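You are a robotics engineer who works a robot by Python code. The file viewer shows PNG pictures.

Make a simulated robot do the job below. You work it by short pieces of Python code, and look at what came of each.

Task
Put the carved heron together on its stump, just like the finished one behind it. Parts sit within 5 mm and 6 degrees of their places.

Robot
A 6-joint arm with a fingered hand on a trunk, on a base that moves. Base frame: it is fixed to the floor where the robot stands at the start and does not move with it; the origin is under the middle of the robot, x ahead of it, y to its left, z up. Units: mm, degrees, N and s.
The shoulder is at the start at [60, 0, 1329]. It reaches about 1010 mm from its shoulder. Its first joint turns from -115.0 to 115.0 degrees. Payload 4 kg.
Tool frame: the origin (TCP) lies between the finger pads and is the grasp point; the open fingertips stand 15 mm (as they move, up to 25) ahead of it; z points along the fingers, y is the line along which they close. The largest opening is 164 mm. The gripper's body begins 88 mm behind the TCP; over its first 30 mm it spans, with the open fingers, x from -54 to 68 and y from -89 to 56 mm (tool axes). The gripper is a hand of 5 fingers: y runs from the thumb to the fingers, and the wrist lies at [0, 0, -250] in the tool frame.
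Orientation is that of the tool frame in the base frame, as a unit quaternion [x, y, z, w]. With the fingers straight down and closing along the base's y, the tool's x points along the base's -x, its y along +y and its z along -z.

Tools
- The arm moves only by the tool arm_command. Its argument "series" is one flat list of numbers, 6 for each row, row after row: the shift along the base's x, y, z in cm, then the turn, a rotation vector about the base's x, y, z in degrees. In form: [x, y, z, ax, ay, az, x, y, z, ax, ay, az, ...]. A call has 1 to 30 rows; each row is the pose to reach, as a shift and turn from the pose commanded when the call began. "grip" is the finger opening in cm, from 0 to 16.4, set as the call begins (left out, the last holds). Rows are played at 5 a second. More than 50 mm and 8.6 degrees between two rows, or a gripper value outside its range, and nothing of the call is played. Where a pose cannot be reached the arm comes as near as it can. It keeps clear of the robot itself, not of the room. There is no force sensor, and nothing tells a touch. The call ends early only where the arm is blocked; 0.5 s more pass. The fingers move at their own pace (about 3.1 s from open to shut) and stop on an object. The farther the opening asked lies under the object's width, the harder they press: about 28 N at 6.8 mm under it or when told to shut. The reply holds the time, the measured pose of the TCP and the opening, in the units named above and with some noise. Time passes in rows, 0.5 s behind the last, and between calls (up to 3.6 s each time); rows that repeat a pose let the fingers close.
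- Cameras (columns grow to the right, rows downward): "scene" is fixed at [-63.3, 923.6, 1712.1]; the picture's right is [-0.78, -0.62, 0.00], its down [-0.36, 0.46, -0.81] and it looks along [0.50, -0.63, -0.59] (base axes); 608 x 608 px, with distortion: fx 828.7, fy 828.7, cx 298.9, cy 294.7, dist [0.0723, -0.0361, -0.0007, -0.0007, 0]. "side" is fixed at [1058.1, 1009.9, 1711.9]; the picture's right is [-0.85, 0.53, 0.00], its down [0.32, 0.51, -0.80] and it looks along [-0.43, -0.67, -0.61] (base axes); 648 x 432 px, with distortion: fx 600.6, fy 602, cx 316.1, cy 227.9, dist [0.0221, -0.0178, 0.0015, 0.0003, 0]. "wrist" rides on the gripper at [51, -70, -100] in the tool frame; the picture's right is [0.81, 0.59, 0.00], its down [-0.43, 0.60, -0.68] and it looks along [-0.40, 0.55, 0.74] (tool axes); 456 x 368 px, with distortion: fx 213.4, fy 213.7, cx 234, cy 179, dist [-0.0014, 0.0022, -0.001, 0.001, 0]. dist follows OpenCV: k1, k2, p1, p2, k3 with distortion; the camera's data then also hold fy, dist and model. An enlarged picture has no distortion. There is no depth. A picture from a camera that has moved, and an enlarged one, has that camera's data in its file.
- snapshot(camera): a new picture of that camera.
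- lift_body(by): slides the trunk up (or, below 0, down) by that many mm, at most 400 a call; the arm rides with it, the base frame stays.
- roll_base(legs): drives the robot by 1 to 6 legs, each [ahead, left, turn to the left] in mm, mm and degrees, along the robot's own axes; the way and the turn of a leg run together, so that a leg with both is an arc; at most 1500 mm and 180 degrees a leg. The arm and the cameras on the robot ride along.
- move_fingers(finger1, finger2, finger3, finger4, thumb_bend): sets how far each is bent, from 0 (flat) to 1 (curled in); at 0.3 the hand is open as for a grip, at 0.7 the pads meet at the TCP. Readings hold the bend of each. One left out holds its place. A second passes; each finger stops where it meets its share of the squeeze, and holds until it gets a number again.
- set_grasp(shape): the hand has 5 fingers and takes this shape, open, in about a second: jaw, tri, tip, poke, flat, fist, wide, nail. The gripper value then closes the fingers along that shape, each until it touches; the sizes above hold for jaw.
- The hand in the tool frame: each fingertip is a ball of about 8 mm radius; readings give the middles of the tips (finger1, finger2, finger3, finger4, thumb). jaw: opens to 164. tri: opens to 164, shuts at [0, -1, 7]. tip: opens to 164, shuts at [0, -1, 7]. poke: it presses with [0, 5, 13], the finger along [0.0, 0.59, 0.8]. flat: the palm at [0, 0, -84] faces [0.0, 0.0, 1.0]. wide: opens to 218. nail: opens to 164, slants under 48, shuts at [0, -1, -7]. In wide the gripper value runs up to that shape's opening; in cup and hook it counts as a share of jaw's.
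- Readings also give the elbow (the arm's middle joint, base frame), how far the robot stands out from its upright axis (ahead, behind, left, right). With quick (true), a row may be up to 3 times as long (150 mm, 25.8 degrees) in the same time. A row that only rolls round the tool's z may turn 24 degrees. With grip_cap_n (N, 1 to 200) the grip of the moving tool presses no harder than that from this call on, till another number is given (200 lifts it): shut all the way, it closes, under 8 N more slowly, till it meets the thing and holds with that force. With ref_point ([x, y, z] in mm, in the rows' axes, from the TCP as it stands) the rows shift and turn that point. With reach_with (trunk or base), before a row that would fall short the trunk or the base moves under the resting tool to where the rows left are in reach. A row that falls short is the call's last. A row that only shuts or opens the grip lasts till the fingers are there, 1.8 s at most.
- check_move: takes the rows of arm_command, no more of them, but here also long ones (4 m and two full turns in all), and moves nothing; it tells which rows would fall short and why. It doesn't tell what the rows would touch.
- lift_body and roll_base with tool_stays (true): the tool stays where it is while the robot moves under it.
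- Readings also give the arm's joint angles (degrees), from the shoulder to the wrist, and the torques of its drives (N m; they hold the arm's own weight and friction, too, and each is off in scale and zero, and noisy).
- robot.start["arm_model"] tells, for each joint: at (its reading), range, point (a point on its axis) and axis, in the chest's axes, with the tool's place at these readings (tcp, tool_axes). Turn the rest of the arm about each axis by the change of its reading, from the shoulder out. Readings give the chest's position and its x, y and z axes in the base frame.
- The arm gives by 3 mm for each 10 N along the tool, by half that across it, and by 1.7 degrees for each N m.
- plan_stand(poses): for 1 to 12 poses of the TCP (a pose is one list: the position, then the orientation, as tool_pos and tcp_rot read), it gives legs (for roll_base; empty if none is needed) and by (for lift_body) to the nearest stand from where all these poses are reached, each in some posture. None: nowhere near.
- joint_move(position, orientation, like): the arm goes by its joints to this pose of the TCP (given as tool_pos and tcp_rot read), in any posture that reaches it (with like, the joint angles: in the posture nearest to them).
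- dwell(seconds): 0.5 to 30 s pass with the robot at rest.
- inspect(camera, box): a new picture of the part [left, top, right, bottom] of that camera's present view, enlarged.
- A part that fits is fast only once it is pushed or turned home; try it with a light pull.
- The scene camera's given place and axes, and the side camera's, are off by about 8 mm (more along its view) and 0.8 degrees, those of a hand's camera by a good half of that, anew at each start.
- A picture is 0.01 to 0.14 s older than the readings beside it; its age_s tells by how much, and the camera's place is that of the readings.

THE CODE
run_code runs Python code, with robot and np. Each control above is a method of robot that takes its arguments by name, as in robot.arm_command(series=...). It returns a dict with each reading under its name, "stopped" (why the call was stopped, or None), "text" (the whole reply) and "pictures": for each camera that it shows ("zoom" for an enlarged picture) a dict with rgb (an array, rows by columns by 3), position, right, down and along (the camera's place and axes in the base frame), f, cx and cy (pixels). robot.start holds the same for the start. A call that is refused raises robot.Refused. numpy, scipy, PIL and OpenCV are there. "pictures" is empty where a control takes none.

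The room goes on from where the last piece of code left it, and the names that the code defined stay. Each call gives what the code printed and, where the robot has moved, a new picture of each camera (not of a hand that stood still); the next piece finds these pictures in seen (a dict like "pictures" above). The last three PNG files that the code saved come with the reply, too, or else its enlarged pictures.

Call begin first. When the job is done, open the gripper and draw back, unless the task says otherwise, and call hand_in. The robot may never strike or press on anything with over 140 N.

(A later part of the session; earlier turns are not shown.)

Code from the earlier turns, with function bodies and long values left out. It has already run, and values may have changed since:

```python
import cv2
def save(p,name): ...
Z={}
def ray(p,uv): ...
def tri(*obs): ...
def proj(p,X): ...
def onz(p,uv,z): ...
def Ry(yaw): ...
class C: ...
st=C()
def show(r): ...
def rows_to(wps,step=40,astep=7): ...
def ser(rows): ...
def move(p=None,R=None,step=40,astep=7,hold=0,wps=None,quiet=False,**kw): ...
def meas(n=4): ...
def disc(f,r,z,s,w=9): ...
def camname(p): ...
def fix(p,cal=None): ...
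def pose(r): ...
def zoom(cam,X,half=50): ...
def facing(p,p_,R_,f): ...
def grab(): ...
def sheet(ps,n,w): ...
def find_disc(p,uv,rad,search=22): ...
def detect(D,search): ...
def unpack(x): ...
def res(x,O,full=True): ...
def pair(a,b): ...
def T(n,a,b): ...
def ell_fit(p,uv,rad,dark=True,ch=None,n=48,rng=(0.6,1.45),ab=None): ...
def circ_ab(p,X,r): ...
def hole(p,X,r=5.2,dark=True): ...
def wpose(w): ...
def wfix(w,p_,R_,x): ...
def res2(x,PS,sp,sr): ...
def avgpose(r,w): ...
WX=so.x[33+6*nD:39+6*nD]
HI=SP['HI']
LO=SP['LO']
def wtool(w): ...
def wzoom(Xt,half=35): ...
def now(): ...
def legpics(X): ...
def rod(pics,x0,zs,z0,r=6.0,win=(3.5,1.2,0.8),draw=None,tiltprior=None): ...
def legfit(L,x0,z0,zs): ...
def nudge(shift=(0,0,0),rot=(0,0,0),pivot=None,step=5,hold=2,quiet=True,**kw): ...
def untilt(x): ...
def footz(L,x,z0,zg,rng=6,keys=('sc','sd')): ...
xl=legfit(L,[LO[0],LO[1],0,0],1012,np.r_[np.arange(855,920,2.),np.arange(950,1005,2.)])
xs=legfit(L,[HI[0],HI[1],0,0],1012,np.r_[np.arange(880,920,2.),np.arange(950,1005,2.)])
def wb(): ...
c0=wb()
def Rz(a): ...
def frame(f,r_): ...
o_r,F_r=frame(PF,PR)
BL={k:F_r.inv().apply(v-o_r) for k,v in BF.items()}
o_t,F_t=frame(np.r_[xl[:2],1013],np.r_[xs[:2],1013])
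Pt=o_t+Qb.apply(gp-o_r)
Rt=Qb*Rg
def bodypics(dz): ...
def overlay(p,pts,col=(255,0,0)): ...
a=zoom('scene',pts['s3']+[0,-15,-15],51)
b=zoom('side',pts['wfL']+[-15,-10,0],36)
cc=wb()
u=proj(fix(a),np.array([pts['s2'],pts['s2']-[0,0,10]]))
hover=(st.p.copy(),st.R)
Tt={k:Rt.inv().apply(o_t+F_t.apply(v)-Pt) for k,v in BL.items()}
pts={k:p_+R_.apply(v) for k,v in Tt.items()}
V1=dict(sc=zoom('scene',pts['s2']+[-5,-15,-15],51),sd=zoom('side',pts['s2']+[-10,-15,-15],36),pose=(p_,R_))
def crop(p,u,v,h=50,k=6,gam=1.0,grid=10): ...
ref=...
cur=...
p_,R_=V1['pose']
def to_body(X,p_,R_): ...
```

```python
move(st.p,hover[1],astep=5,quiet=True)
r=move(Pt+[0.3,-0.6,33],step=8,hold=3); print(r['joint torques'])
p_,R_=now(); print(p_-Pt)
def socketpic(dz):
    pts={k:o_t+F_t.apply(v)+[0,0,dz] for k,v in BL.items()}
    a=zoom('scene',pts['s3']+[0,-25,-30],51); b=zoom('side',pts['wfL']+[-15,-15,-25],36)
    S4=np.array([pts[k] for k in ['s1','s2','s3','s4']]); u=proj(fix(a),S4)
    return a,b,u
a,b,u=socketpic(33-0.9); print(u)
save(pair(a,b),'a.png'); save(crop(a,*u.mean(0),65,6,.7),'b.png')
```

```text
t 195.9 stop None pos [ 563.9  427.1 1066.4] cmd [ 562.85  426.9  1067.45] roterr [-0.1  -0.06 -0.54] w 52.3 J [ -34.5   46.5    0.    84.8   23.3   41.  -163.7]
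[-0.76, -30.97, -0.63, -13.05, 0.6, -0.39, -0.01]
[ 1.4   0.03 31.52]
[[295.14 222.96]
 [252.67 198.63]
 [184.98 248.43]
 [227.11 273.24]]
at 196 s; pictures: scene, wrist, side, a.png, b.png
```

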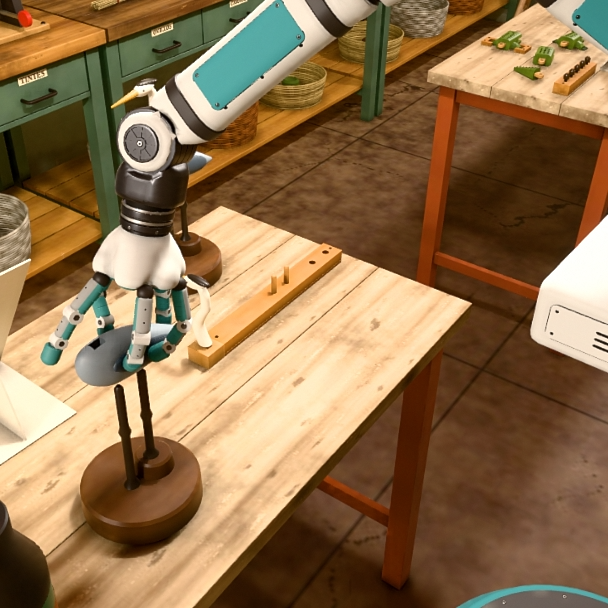

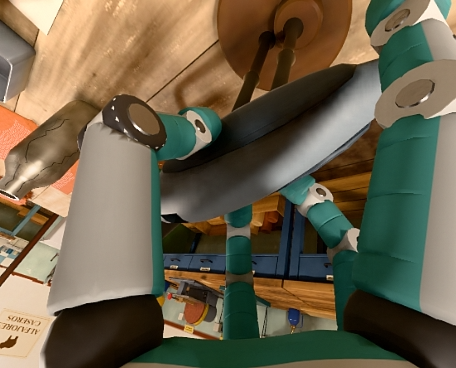

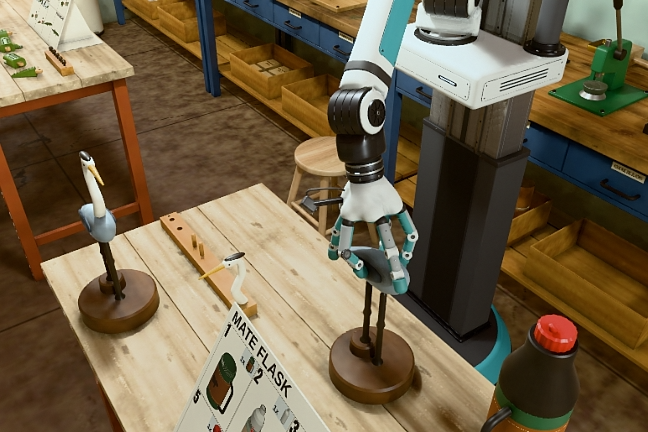

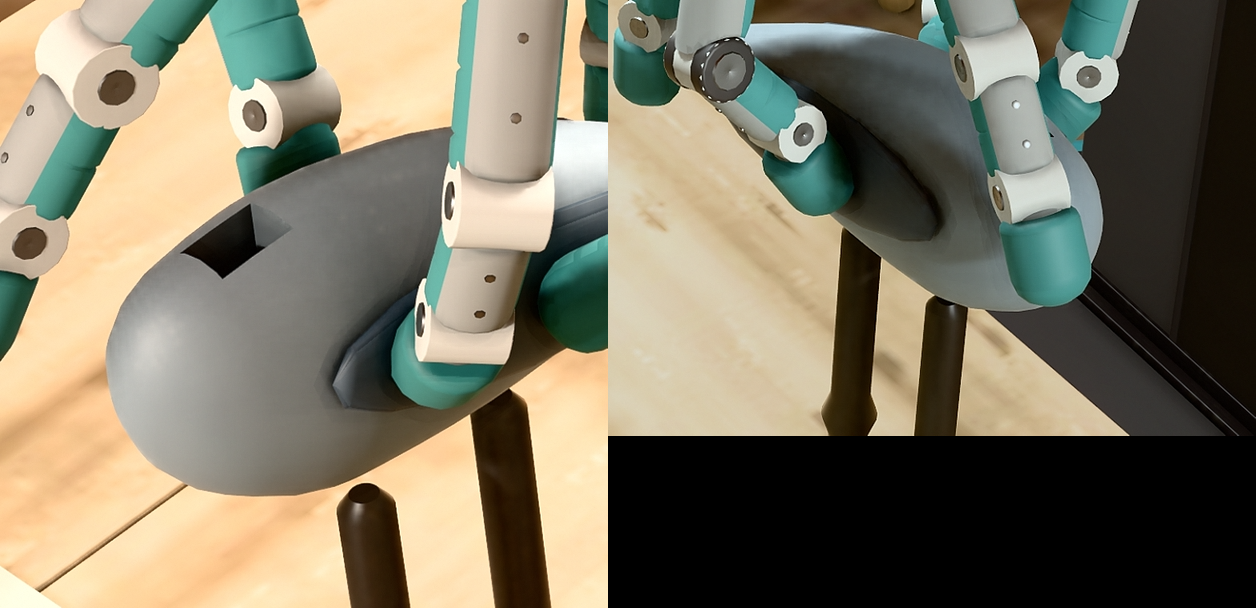

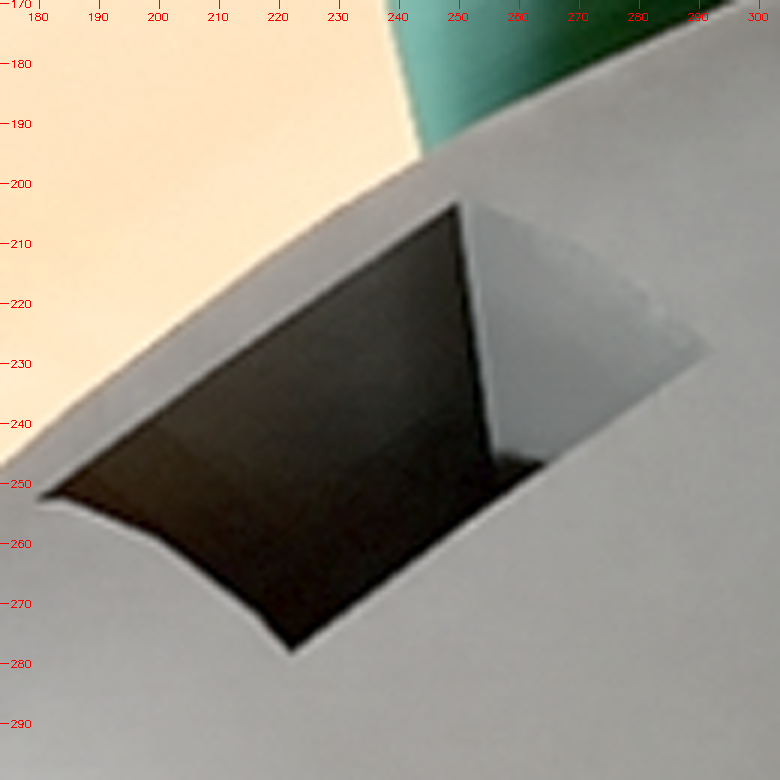

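```python
nudge([-0.7,0,0],[0,0,0.4])
def legs_now(zmax=965):
    Lq=dict(sc=zoom('scene',[567,431,925],51),sd=zoom('side',[567,431,925],36)); ps=[fix(Lq['sc']),fix(Lq['sd'])]
    x1,e1,_=rod(ps,[LO[0],LO[1],0,0],np.r_[np.arange(860,920,2.),np.arange(950,zmax,2.)],840,r=5.85,win=(2.5,0.8))
    x2,e2,_=rod(ps,[HI[0],HI[1],0,0],np.r_[np.arange(880,920,2.),np.arange(950,zmax,2.)],865,r=5.85,win=(2.5,0.8))
    return x1[:2]+x1[2:]*173-xl[:2],x2[:2]+x2[2:]*148-xs[:2],x1[:2]-LO[:2]
print('legs',legs_now()); T0=st.last['joint torques'][1]
for i in range(7):
    r=nudge([0,0,-4],step=2); p_,R_=now()
    print('cmd dz',round(st.p[2]-Pt[2],1),'is',p_-Pt,'tq',r['joint torques'],'legs',*legs_now())
    if r['joint torques'][1]-T0>3.5: break
a,b,u=socketpic(p_[2]-Pt[2]-0.9); save(pair(a,b),'a.png'); save(pair(cc,wb()),'c.png')
```

```text
legs (array([ 0.02, -0.02]), array([ 0.05, -0.06]), array([-0.06, -0.2 ]))
cmd dz 29.0 is [ 0.29  0.21 28.33] tq [-0.63, -30.78, -0.7, -12.27, 0.71, -0.45, -0.08] legs [ 0.01 -0.03] [ 0.06 -0.05] [-0.05 -0.19]
cmd dz 25.0 is [-0.07  0.14 24.82] tq [-0.73, -30.48, -0.99, -12.6, 0.59, -0.42, -0.06] legs [ 0.01 -0.02] [ 0.05 -0.05] [-0.05 -0.19]
cmd dz 21.0 is [-0.63 -0.38 20.11] tq [-0.5, -30.59, -0.62, -12.65, 0.61, -0.35, 0.04] legs [ 0.02 -0.02] [ 0.06 -0.05] [-0.06 -0.19]
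cmd dz 17.0 is [-0.45 -0.45 15.71] tq [-0.43, -30.99, -0.63, -12.92, 0.54, -0.37, 0.03] legs [ 0.02 -0.02] [-0.2  -0.03] [-0.06 -0.2 ]
cmd dz 13.0 is [-0.92  0.25 11.98] tq [-0.38, -31.04, -0.61, -13.0, 0.47, -0.25, 0.0] legs [-0.17  0.19] [-0.54  0.18] [-0.07 -0.17]
cmd dz 9.0 is [-0.32 -0.97  7.96] tq [-0.42, -30.8, -0.75, -12.62, 0.61, -0.39, 0.01] legs [-0.17 -0.11] [-0.53 -0.17] [-0.09 -0.22]
cmd dz 5.0 is [ 0.01 -0.64  4.95] tq [-0.14, -30.66, -0.86, -12.43, 0.58, -0.27, 0.01] legs [-0.48 -0.15] [-0.83 -0.15] [-0.11 -0.22]
at 203 s; pictures: scene, wrist, side, a.png, c.png
```

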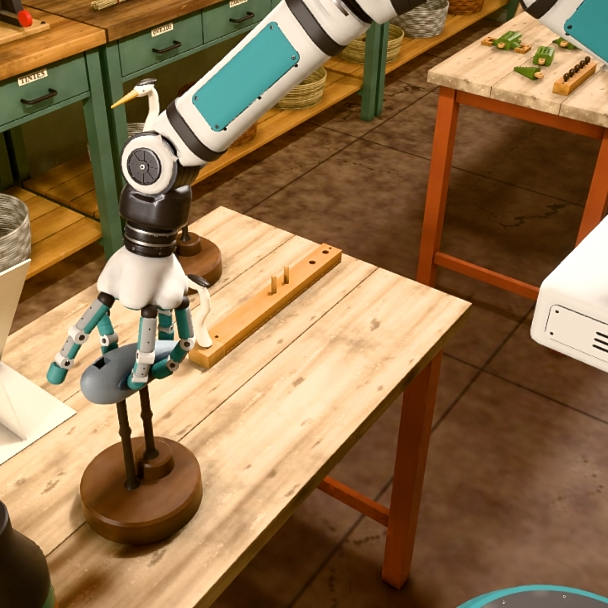

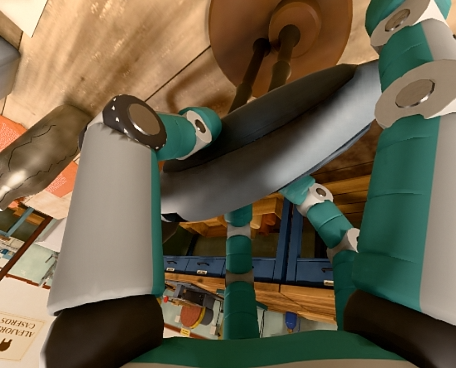

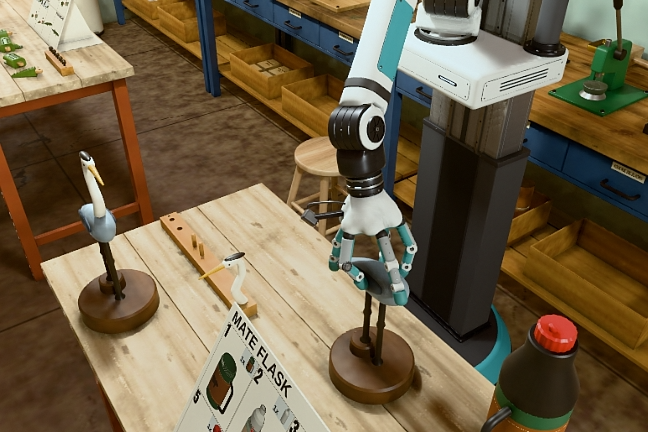

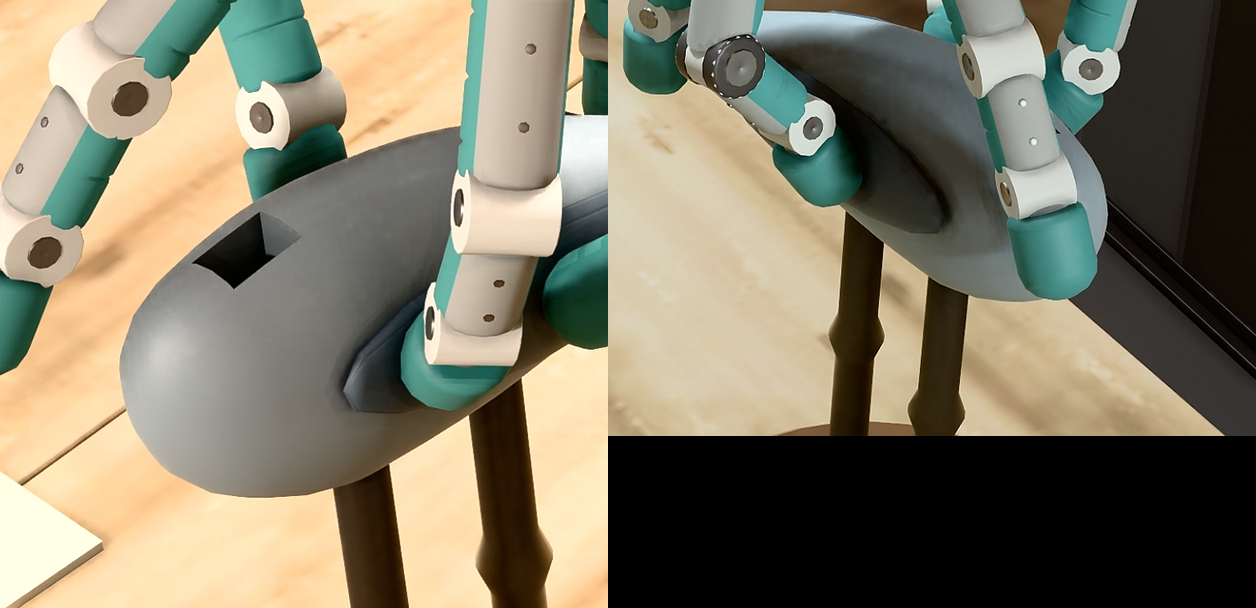

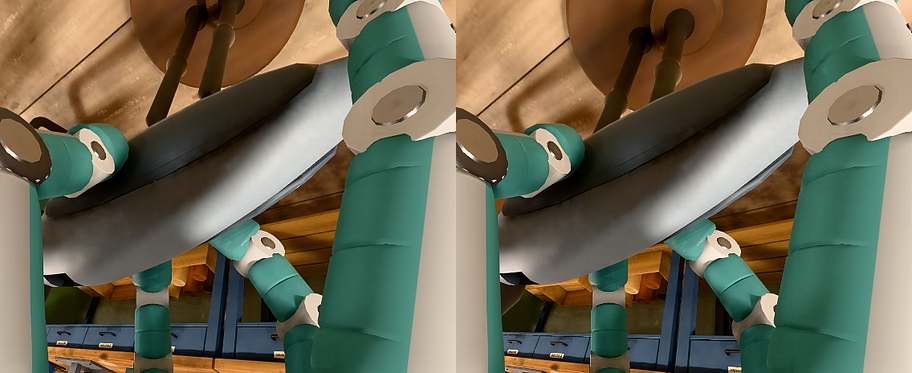

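```python
nudge([0.8,0.2,0])
for i in range(7):
    r=nudge([0,0,-2],step=1); p_,R_=now()
    print('cmd dz',round(st.p[2]-Pt[2],1),'is',p_-Pt,'tq',r['joint torques'],'legs',*legs_now())
    if r['joint torques'][1]-T0>7: break
a,b,u=socketpic(0); print(u); save(pair(a,b),'a.png'); save(crop(a,*u.mean(0),65,6,.7),'b.png'); save(pair(cc,wb()),'c.png')
```

```text
cmd dz 3.0 is [0.65 0.21 2.01] tq [-0.32, -31.41, -0.74, -12.49, 0.58, -0.39, -0.01] legs [0.97 0.93] [0.61 0.88] [ 0.03 -0.13]
cmd dz 1.0 is [ 0.46 -0.24  0.67] tq [-0.72, -29.48, -0.53, -11.38, 0.48, -0.24, 0.03] legs [0.77 0.02] [ 0.44 -0.02] [ 0.05 -0.23]
cmd dz -1.0 is [2.15 1.15 1.45] tq [-0.56, -26.11, -0.59, -8.9, 0.23, -0.33, -0.07] legs [2.1 1.1] [1.73 1.08] [ 0.21 -0.09]
cmd dz -3.0 is [2.07 0.12 0.63] tq [-0.59, -22.44, -0.96, -7.99, -0.13, -0.07, -0.06] legs [1.85 0.54] [1.49 0.52] [ 0.21 -0.13]
[[296.61 226.06]
 [254.88 201.49]
 [188.78 251.74]
 [230.19 276.79]]
at 207 s; pictures: scene, wrist, side, a.png, b.png, c.png
```

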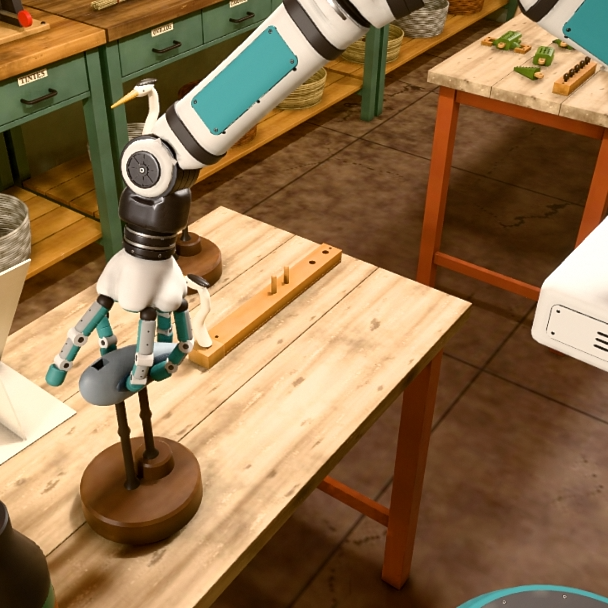

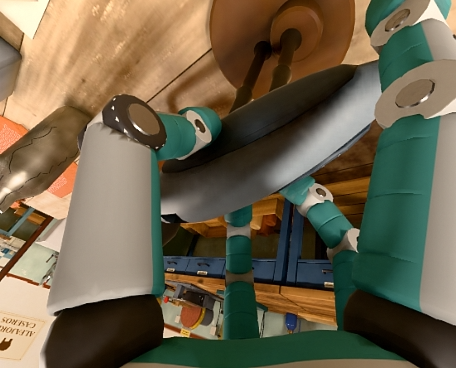

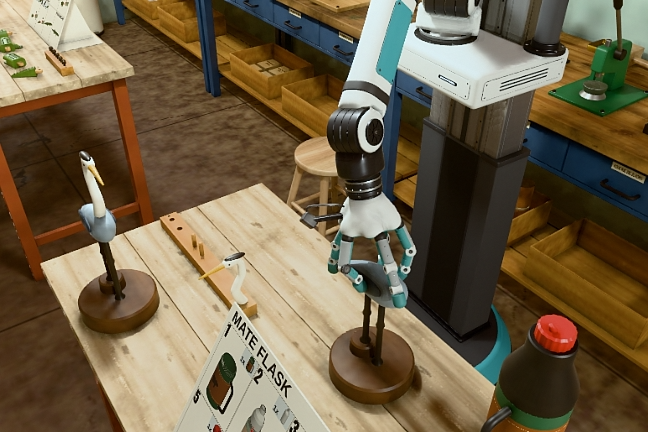

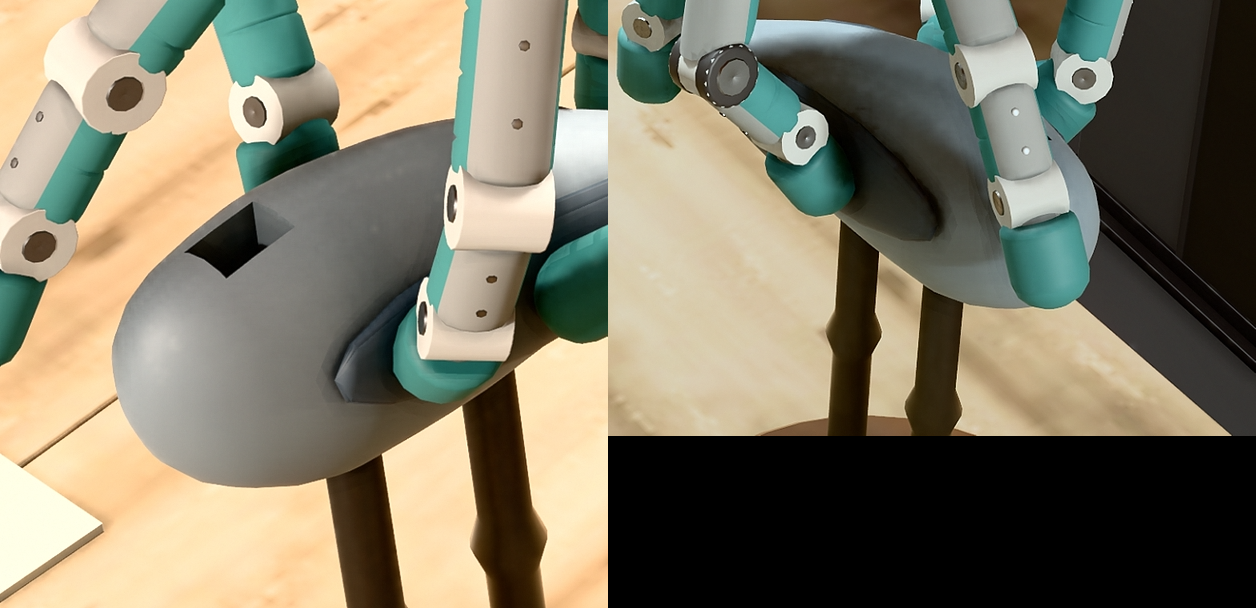

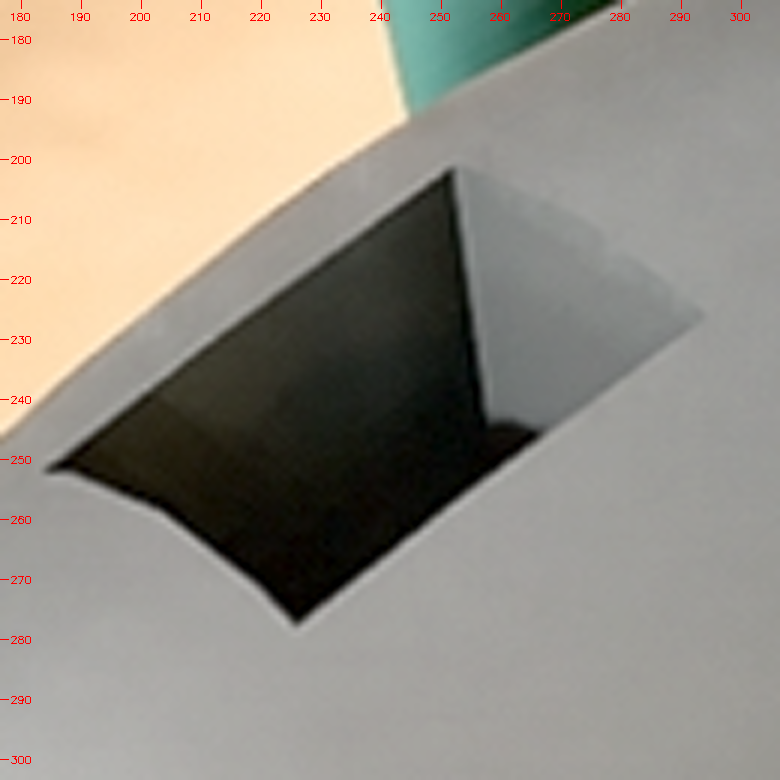

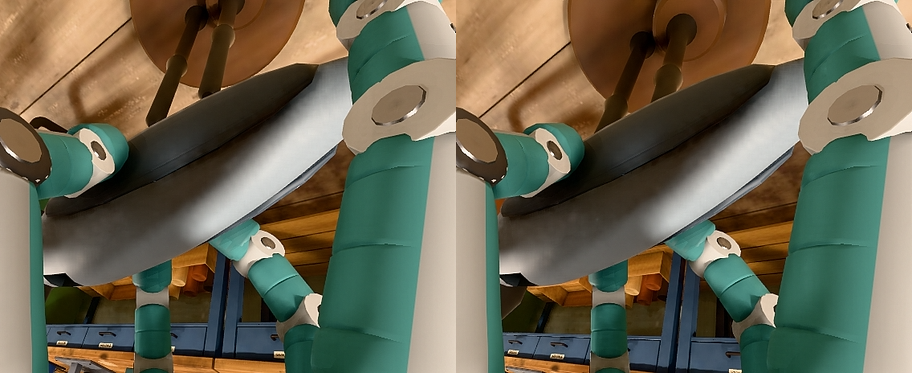

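```python
r=nudge([-0.5,-0.2,4],step=2); print(r['joint torques'],legs_now())
r=move(grip=9.0,hold=6); print(r['fingertips'])
move(st.p-st.R.apply([0,0,90]),step=12,quiet=True)
move(st.p+[0,0,40],quiet=True)
move([570,330,1170],Ry(40),astep=6,quiet=True)
move([600,165,1130],Ry(0),astep=6,hold=2)
print(legs_now())
pts={k:o_t+F_t.apply(v) for k,v in BL.items()}
B2=dict(sc=zoom('scene',o_t+[0,-10,10],66),sd=zoom('side',o_t+[0,-10,10],42)); save(pair(overlay(B2['sc'],list(pts.values())),overlay(B2['sd'],list(pts.values()))),'a.png')
def sockcrops():
    S4=np.array([pts[k] for k in ['s1','s2','s3','s4']]); a=zoom('scene',S4.mean(0),51); b=zoom('side',S4.mean(0),36)
    ua,ub=proj(fix(a),S4),proj(fix(b),S4); print(ua,ub); return a,b,np.hstack([crop(a,*ua.mean(0),60,5,.7),crop(b,*ub.mean(0),50,6,.7)])
sa,sb,im=sockcrops(); save(im,'b.png')
```

```text
[0.06, -29.19, -0.71, -10.94, 0.43, -0.27, -0.05] (array([-0.08,  0.54]), array([-0.38,  0.53]), array([-0.04, -0.1 ]))
t 211.4 stop None pos [ 562.5  426.7 1033.8] cmd [ 562.45  426.9  1035.45] roterr [-0.02  0.08 -0.27] w 90.0 J [ -34.6   49.6    0.    84.4   24.6   38.7 -165.8]
[[112.6, -37.7, -10.5], [30.8, 42.7, 5.7], [-31.0, 42.6, 5.6], [-113.5, -36.0, -11.1], [1.3, -52.5, 5.8]]
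t 218.3 stop None pos [ 601.5  166.  1129.8] cmd [ 600.  165. 1130.] roterr [-0.11  0.    0.11] w 89.4 J [-16.9  32.8   0.   96.    0.   51.2 -73.2]
(array([0.32, 0.25]), array([-0.01,  0.3 ]), array([ 0.15, -0.05]))
[[355.81 291.48]
 [314.04 266.89]
 [247.89 317.18]
 [289.33 342.25]] [[317.83 187.94]
 [283.73 203.69]
 [325.97 242.73]
 [360.13 226.72]]
at 218 s; pictures: scene, wrist, side, a.png, b.png
```

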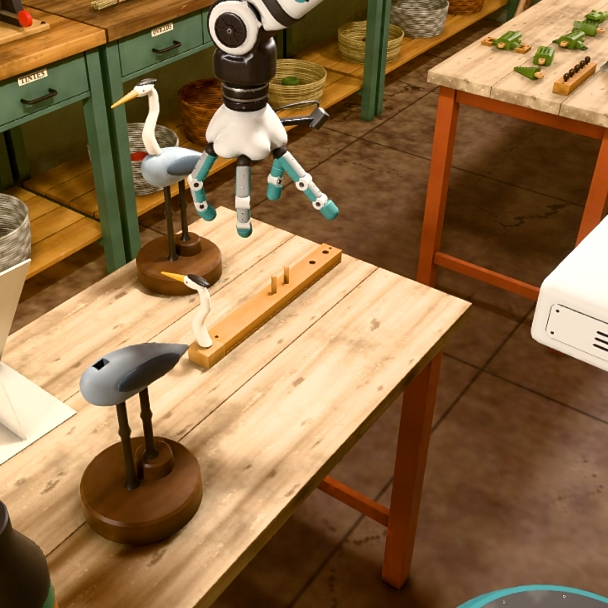

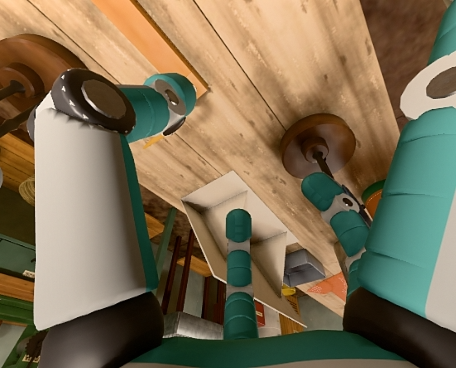

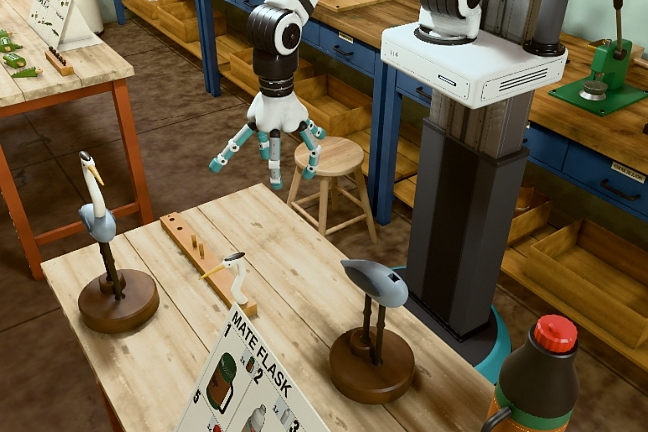

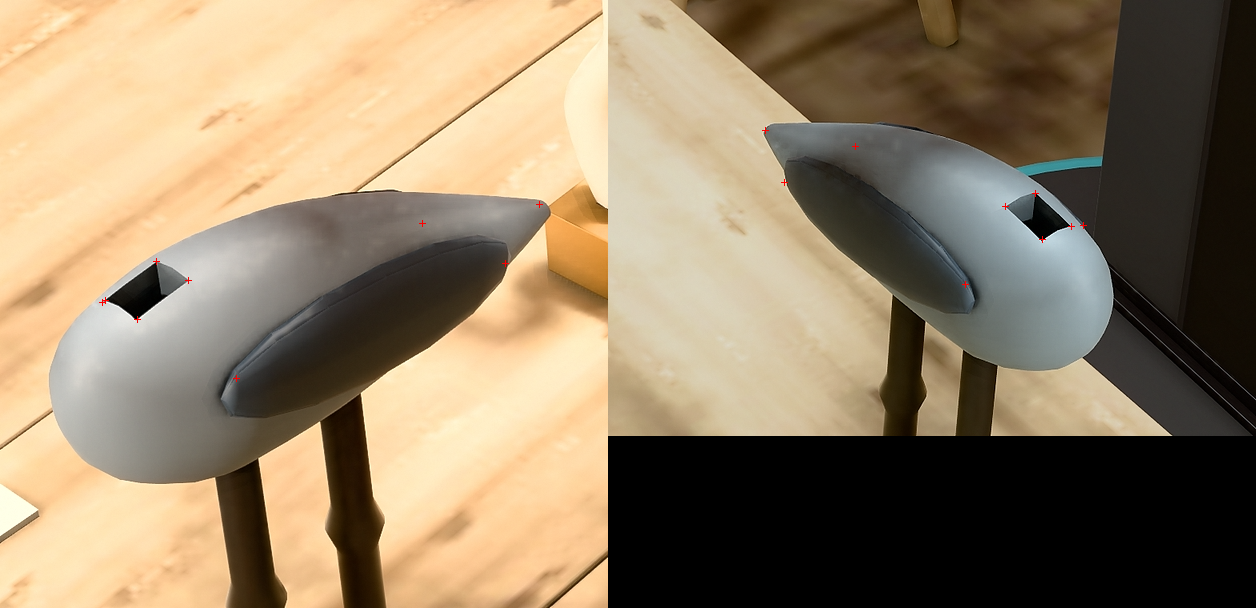

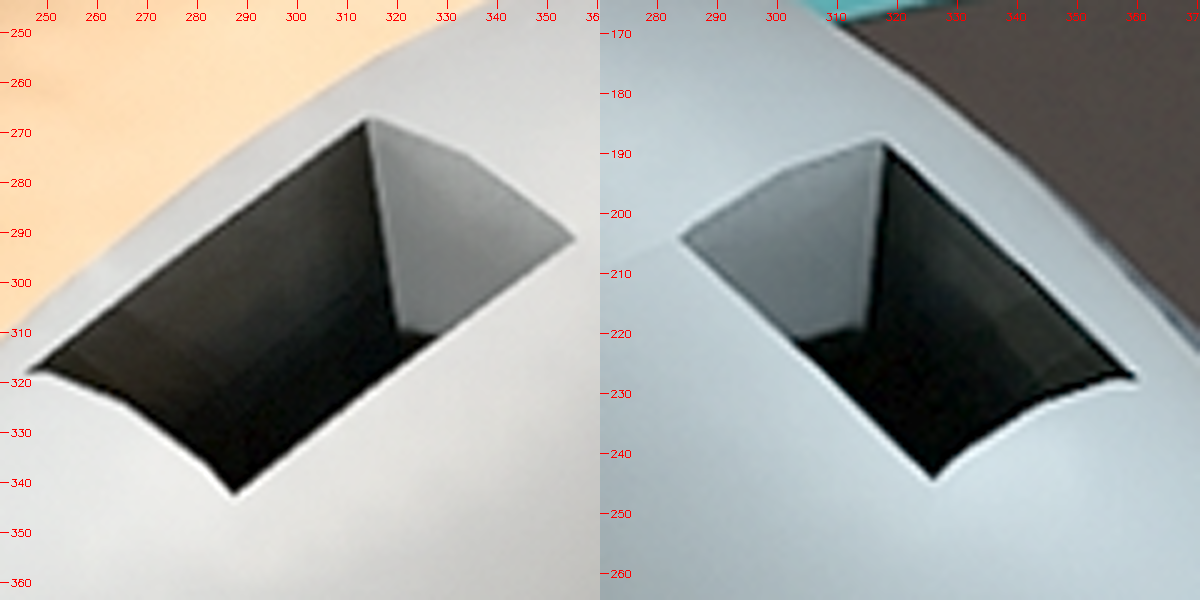

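```python
SK={k:tri((fix(sa),u1),(fix(sb),u2)) for k,u1,u2 in [('s1',(355.7,291.2),(317.7,187.8)),('s2',(314.2,267),(283.8,204)),('s3',(245.8,317.8),(326,244.5)),('s4',(287.5,342.6),(360.3,227.8))]}; print(SK)
SK={k:v[0] for k,v in SK.items()}; SC=np.mean(list(SK.values()),0); d=SK['s3']+SK['s4']-SK['s1']-SK['s2']; print(SC,np.degrees(np.arctan2(d[1],d[0])))
move([770,225,1050],Ry(2.6),grip=6,hold=3)
p_,R_=now(); c=wzoom(R_.inv().apply(np.array([730,166,945])-p_),50); cw=wfix(c,p_,R_,WX); save(c,'c.png')
N0=dict(sc=zoom('scene',[725,165,880],52),sd=zoom('side',[725,165,880],38))
print('eye',T('neck',(278.5,113),(934,74)))
save(np.hstack([crop(Z['sc_neck'],335,115,100,3,1.5,20),crop(Z['sd_neck'],345,70,100,3,1.2,20)]),'a.png')
```

```text
{'s1': (array([ 560.16,  460.71, 1061.99]), array([0.01, 0.01])), 's2': (array([ 571.96,  460.99, 1062.03]), array([0.03, 0.03])), 's3': (array([ 571.58,  478.86, 1060.98]), array([0.05, 0.05])), 's4': (array([ 559.72,  478.6 , 1060.96]), array([0.02, 0.02]))}
[ 565.85  469.79 1061.49] 91.31067760026095
t 220.2 stop None pos [ 770.7  224.2 1048.1] cmd [ 770.  225. 1050.] roterr [-0.01  0.23 -0.08] w 61.1 J [-17.4  72.7   0.   36.5   0.   70.8 -75.1]
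eye (array([725.7 , 174.28, 947.45]), np.float64(0.08141950907044405))
at 220 s; pictures: scene, wrist, side, c.png, a.png
```

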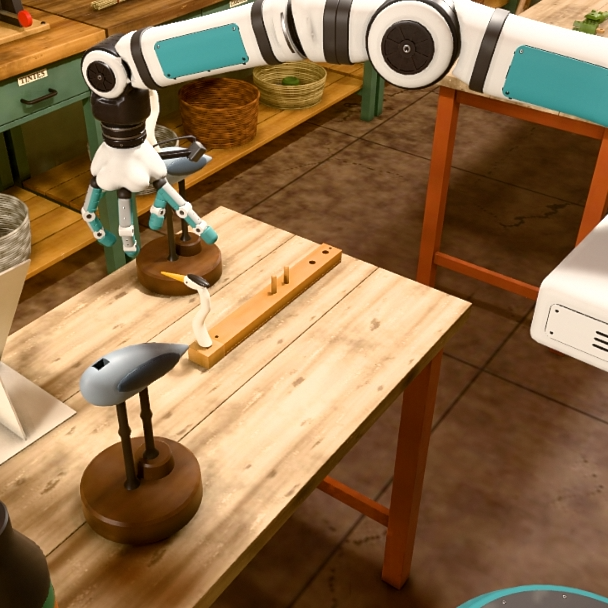

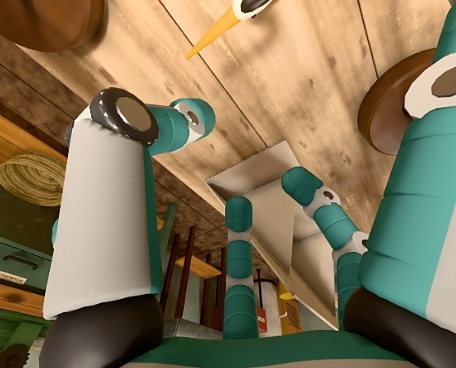

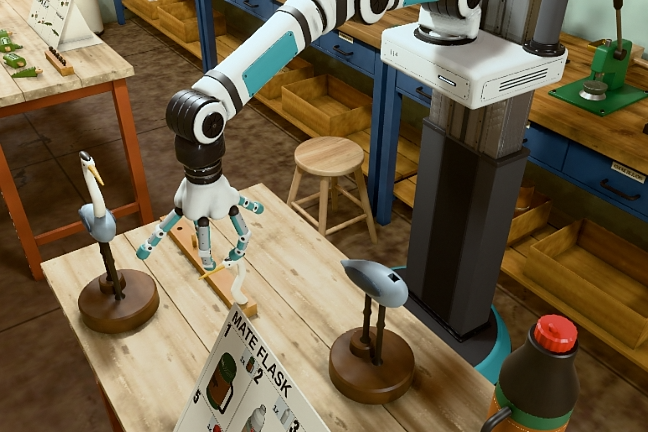

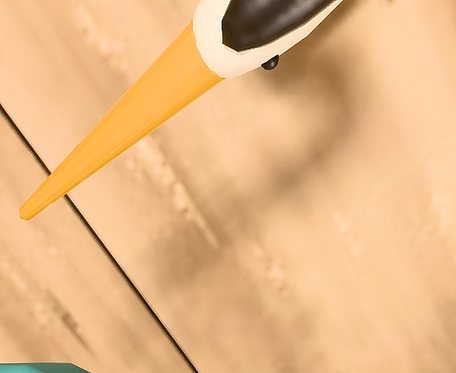

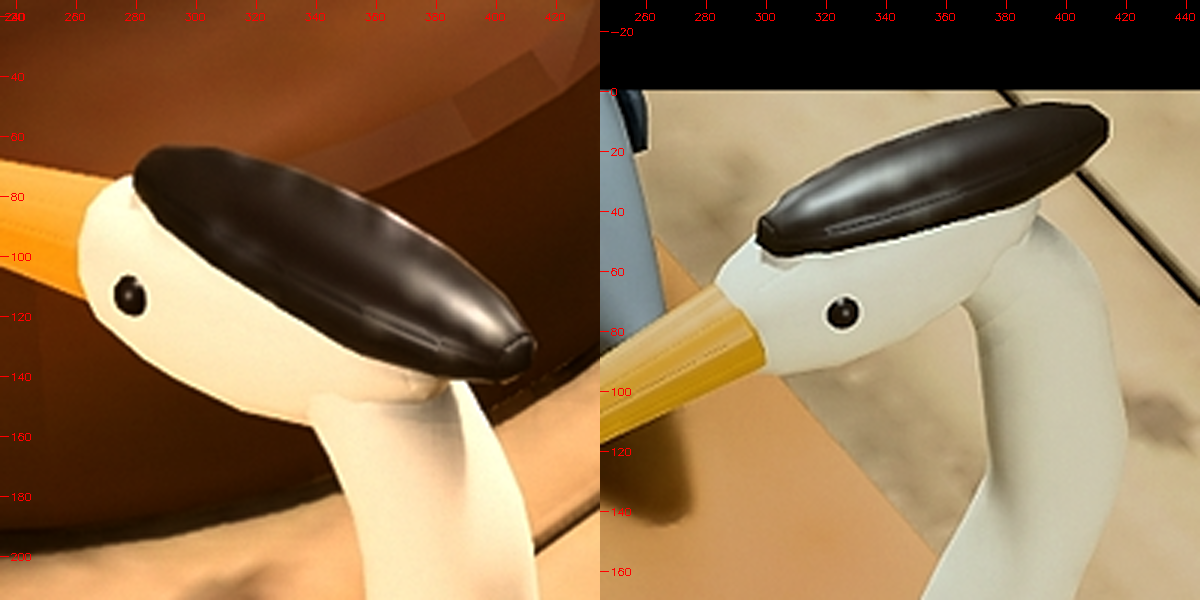

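```python
move([735,185,1030],hold=3)
p_,R_=now(); c=wzoom(R_.inv().apply(np.array([730,166,945])-p_),50); cw=wfix(c,p_,R_,WX)
hd=np.array([np.cos(np.radians(2.9)),np.sin(np.radians(2.9)),0]); hl=np.array([-hd[1],hd[0],0])
HC=np.array([717,165.3,944.5])
def drawell(p,C,ab,col=(255,0,0)):
    # outline of an ellipsoid with axes hd,hl,z
    im=p['rgb'].copy(); A=np.stack([hd*ab[0],hl*ab[1],np.array([0,0,ab[2]])],1)
    s=np.random.RandomState(0).randn(3000,3); s/=np.linalg.norm(s,axis=1)[:,None]; u=proj(p,C+s@A.T)
    cv2.polylines(im,[cv2.convexHull(np.round(u).astype(np.int32))],True,col,1); return dict(p,rgb=im)
N0=dict(sc=zoom('scene',[725,165,890],52),sd=zoom('side',[725,165,890],38))
save(drawell(cw,HC,(22,10,11)),'c.png'); save(pair(drawell(fix(Z['sc_neck']),HC,(22,10,11)),drawell(fix(Z['sd_neck']),HC,(22,10,11))),'a.png')
```

```text
t 221.3 stop None pos [ 733.5  185.7 1029. ] cmd [ 735.  185. 1030.] roterr [-0.    0.11 -0.08] w 61.1 J [-15.3  62.2   0.   59.2   0.   58.6 -77.3]
at 221 s; pictures: scene, wrist, side, c.png, a.png
```

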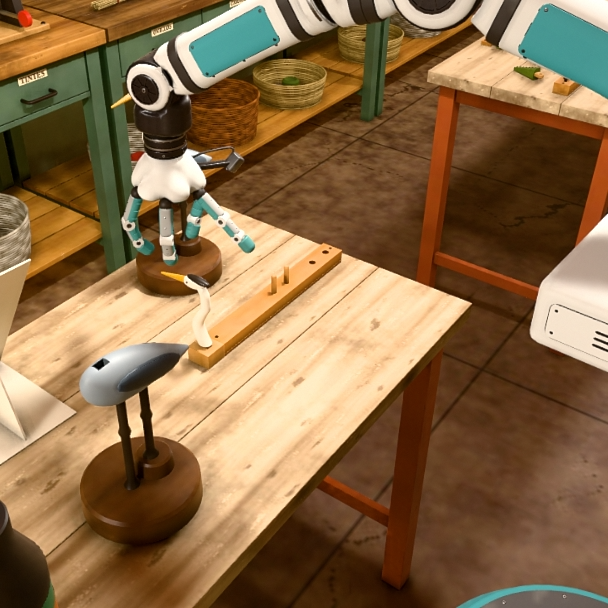

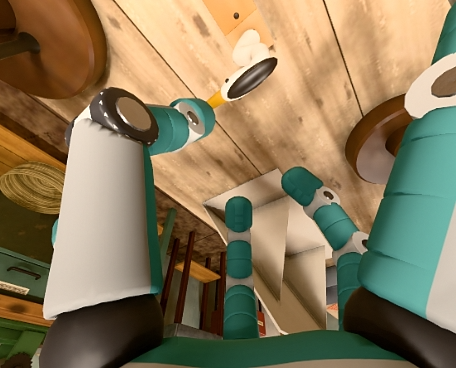

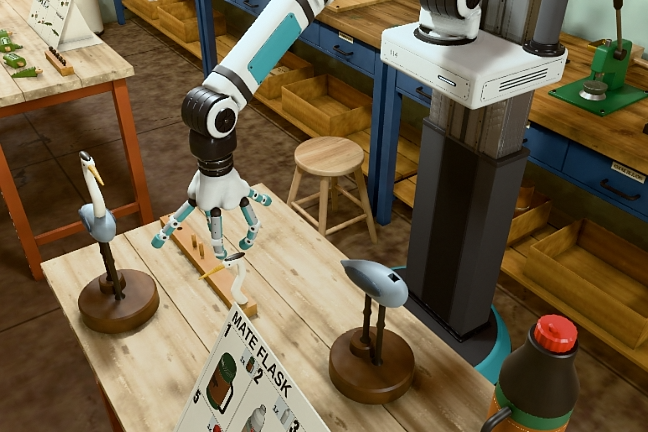

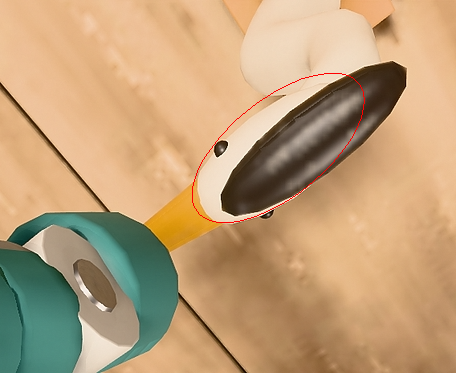

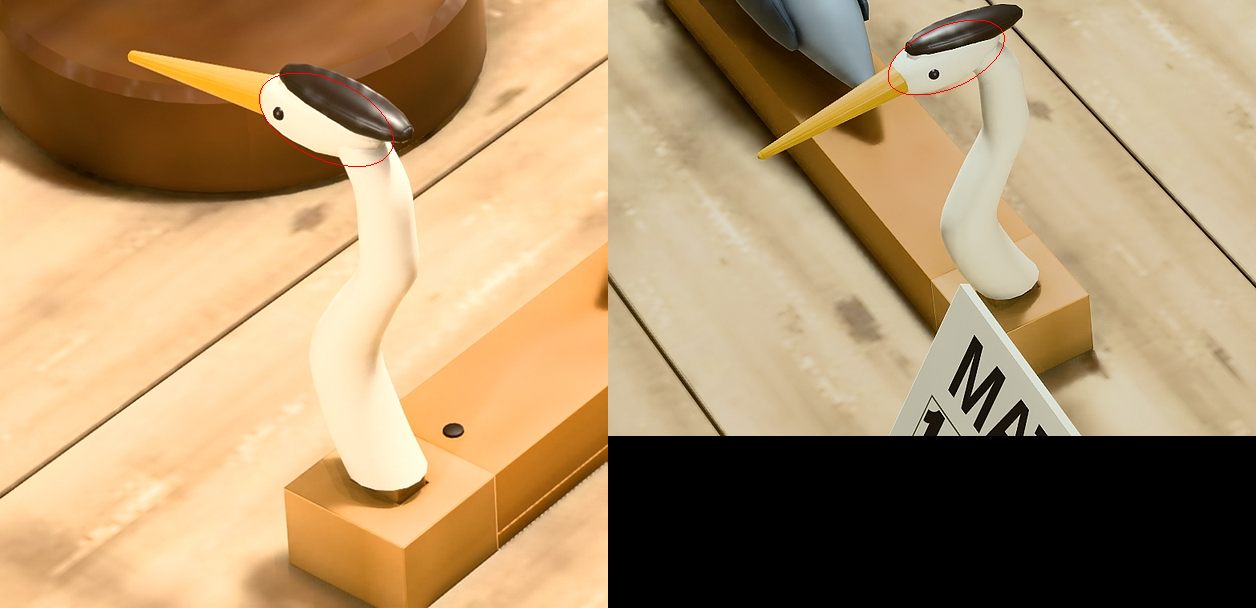

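```python
Pn=np.array([717.5,166.4,952.])
move(Pn+[1,-0.5,50],grip=4.5,quiet=True)
move(Pn+[1,-0.5,0],step=10,hold=3)
for i in range(3):
    p_,R_=now(); d=Pn-p_; print(d)
    if np.abs(d).max()<0.8 or i==2: break
    nudge(d*0.6)
def wn(): return robot.inspect(camera='wrist',box=[150,70,330,215])['pictures']['zoom']
n0=wn(); nref=now(); a=zoom('scene',[725,165,900],52); b=zoom('side',[725,165,900],38); save(pair(a,b),'a.png'); save(n0,'c.png')
```

```text
t 223.7 stop None pos [720.7 166.2 950.5] cmd [718.5 165.9 952. ] roterr [-0.12  0.11  0.04] w 45.2 J [-14.1  67.1   0.   62.4   0.   50.5 -78.5]
[-2.53 -0.46  1.93]
[-1.2  -0.09 -0.88]
[-0.2  -0.76  0.55]
at 225 s; pictures: scene, wrist, side, a.png, c.png
```

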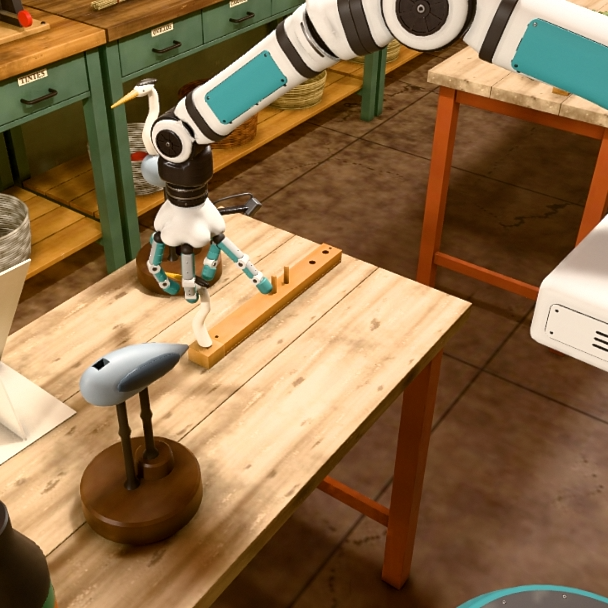

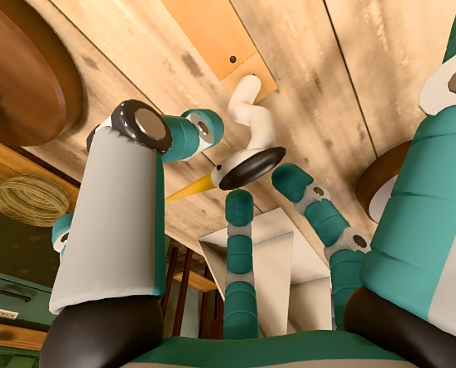

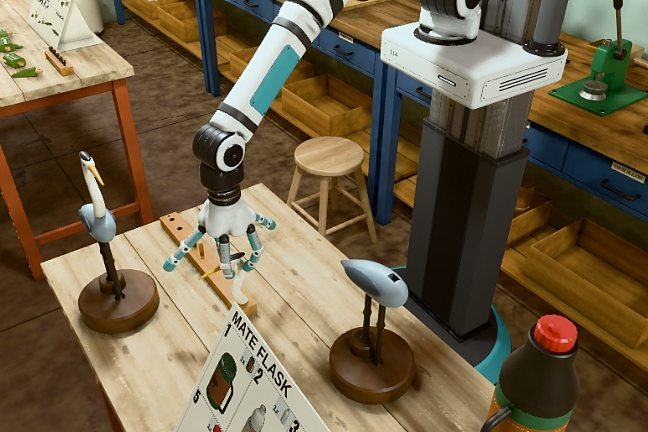

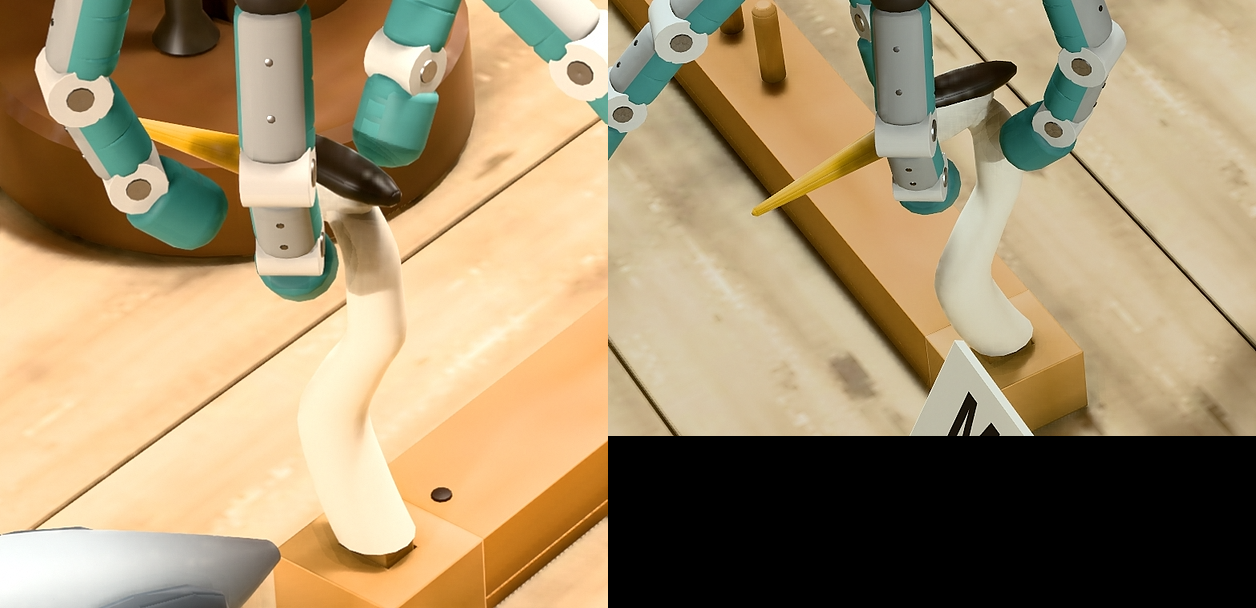

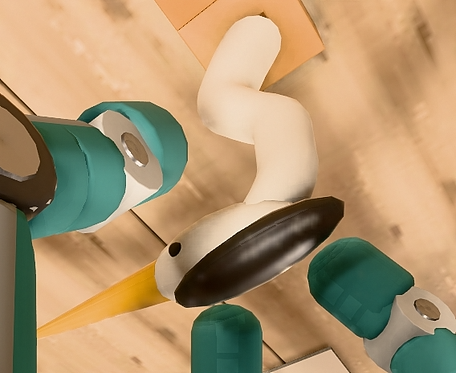

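```python
nudge([0,-0.4,-0.5])
r=move(grip=2.8,quiet=True)
r=move(grip=0.5,grip_cap_n=6,hold=10); print(r['fingertips'],r['bend'])
n1=wn(); a1=zoom('scene',[725,165,900],52); b1=zoom('side',[725,165,900],38); save(pair(a1,b1),'a.png'); save(pair(n0,n1),'c.png')
```

```text
t 230.0 stop None pos [717.2 164.6 951.1] cmd [716.27 165.17 952.13] roterr [-0.12  0.11  0.04] w 10.5 J [-14.   66.7   0.   63.1   0.   50.1 -78.5]
[[100.8, -32.0, -2.7], [7.4, 8.9, 5.8], [-6.7, 8.5, 4.7], [-101.3, -33.0, -2.6], [0.0, -9.7, 4.7]] [0.17, 0.69, 0.69, 0.17, 0.68]
at 230 s; pictures: scene, wrist, side, a.png, c.png
```

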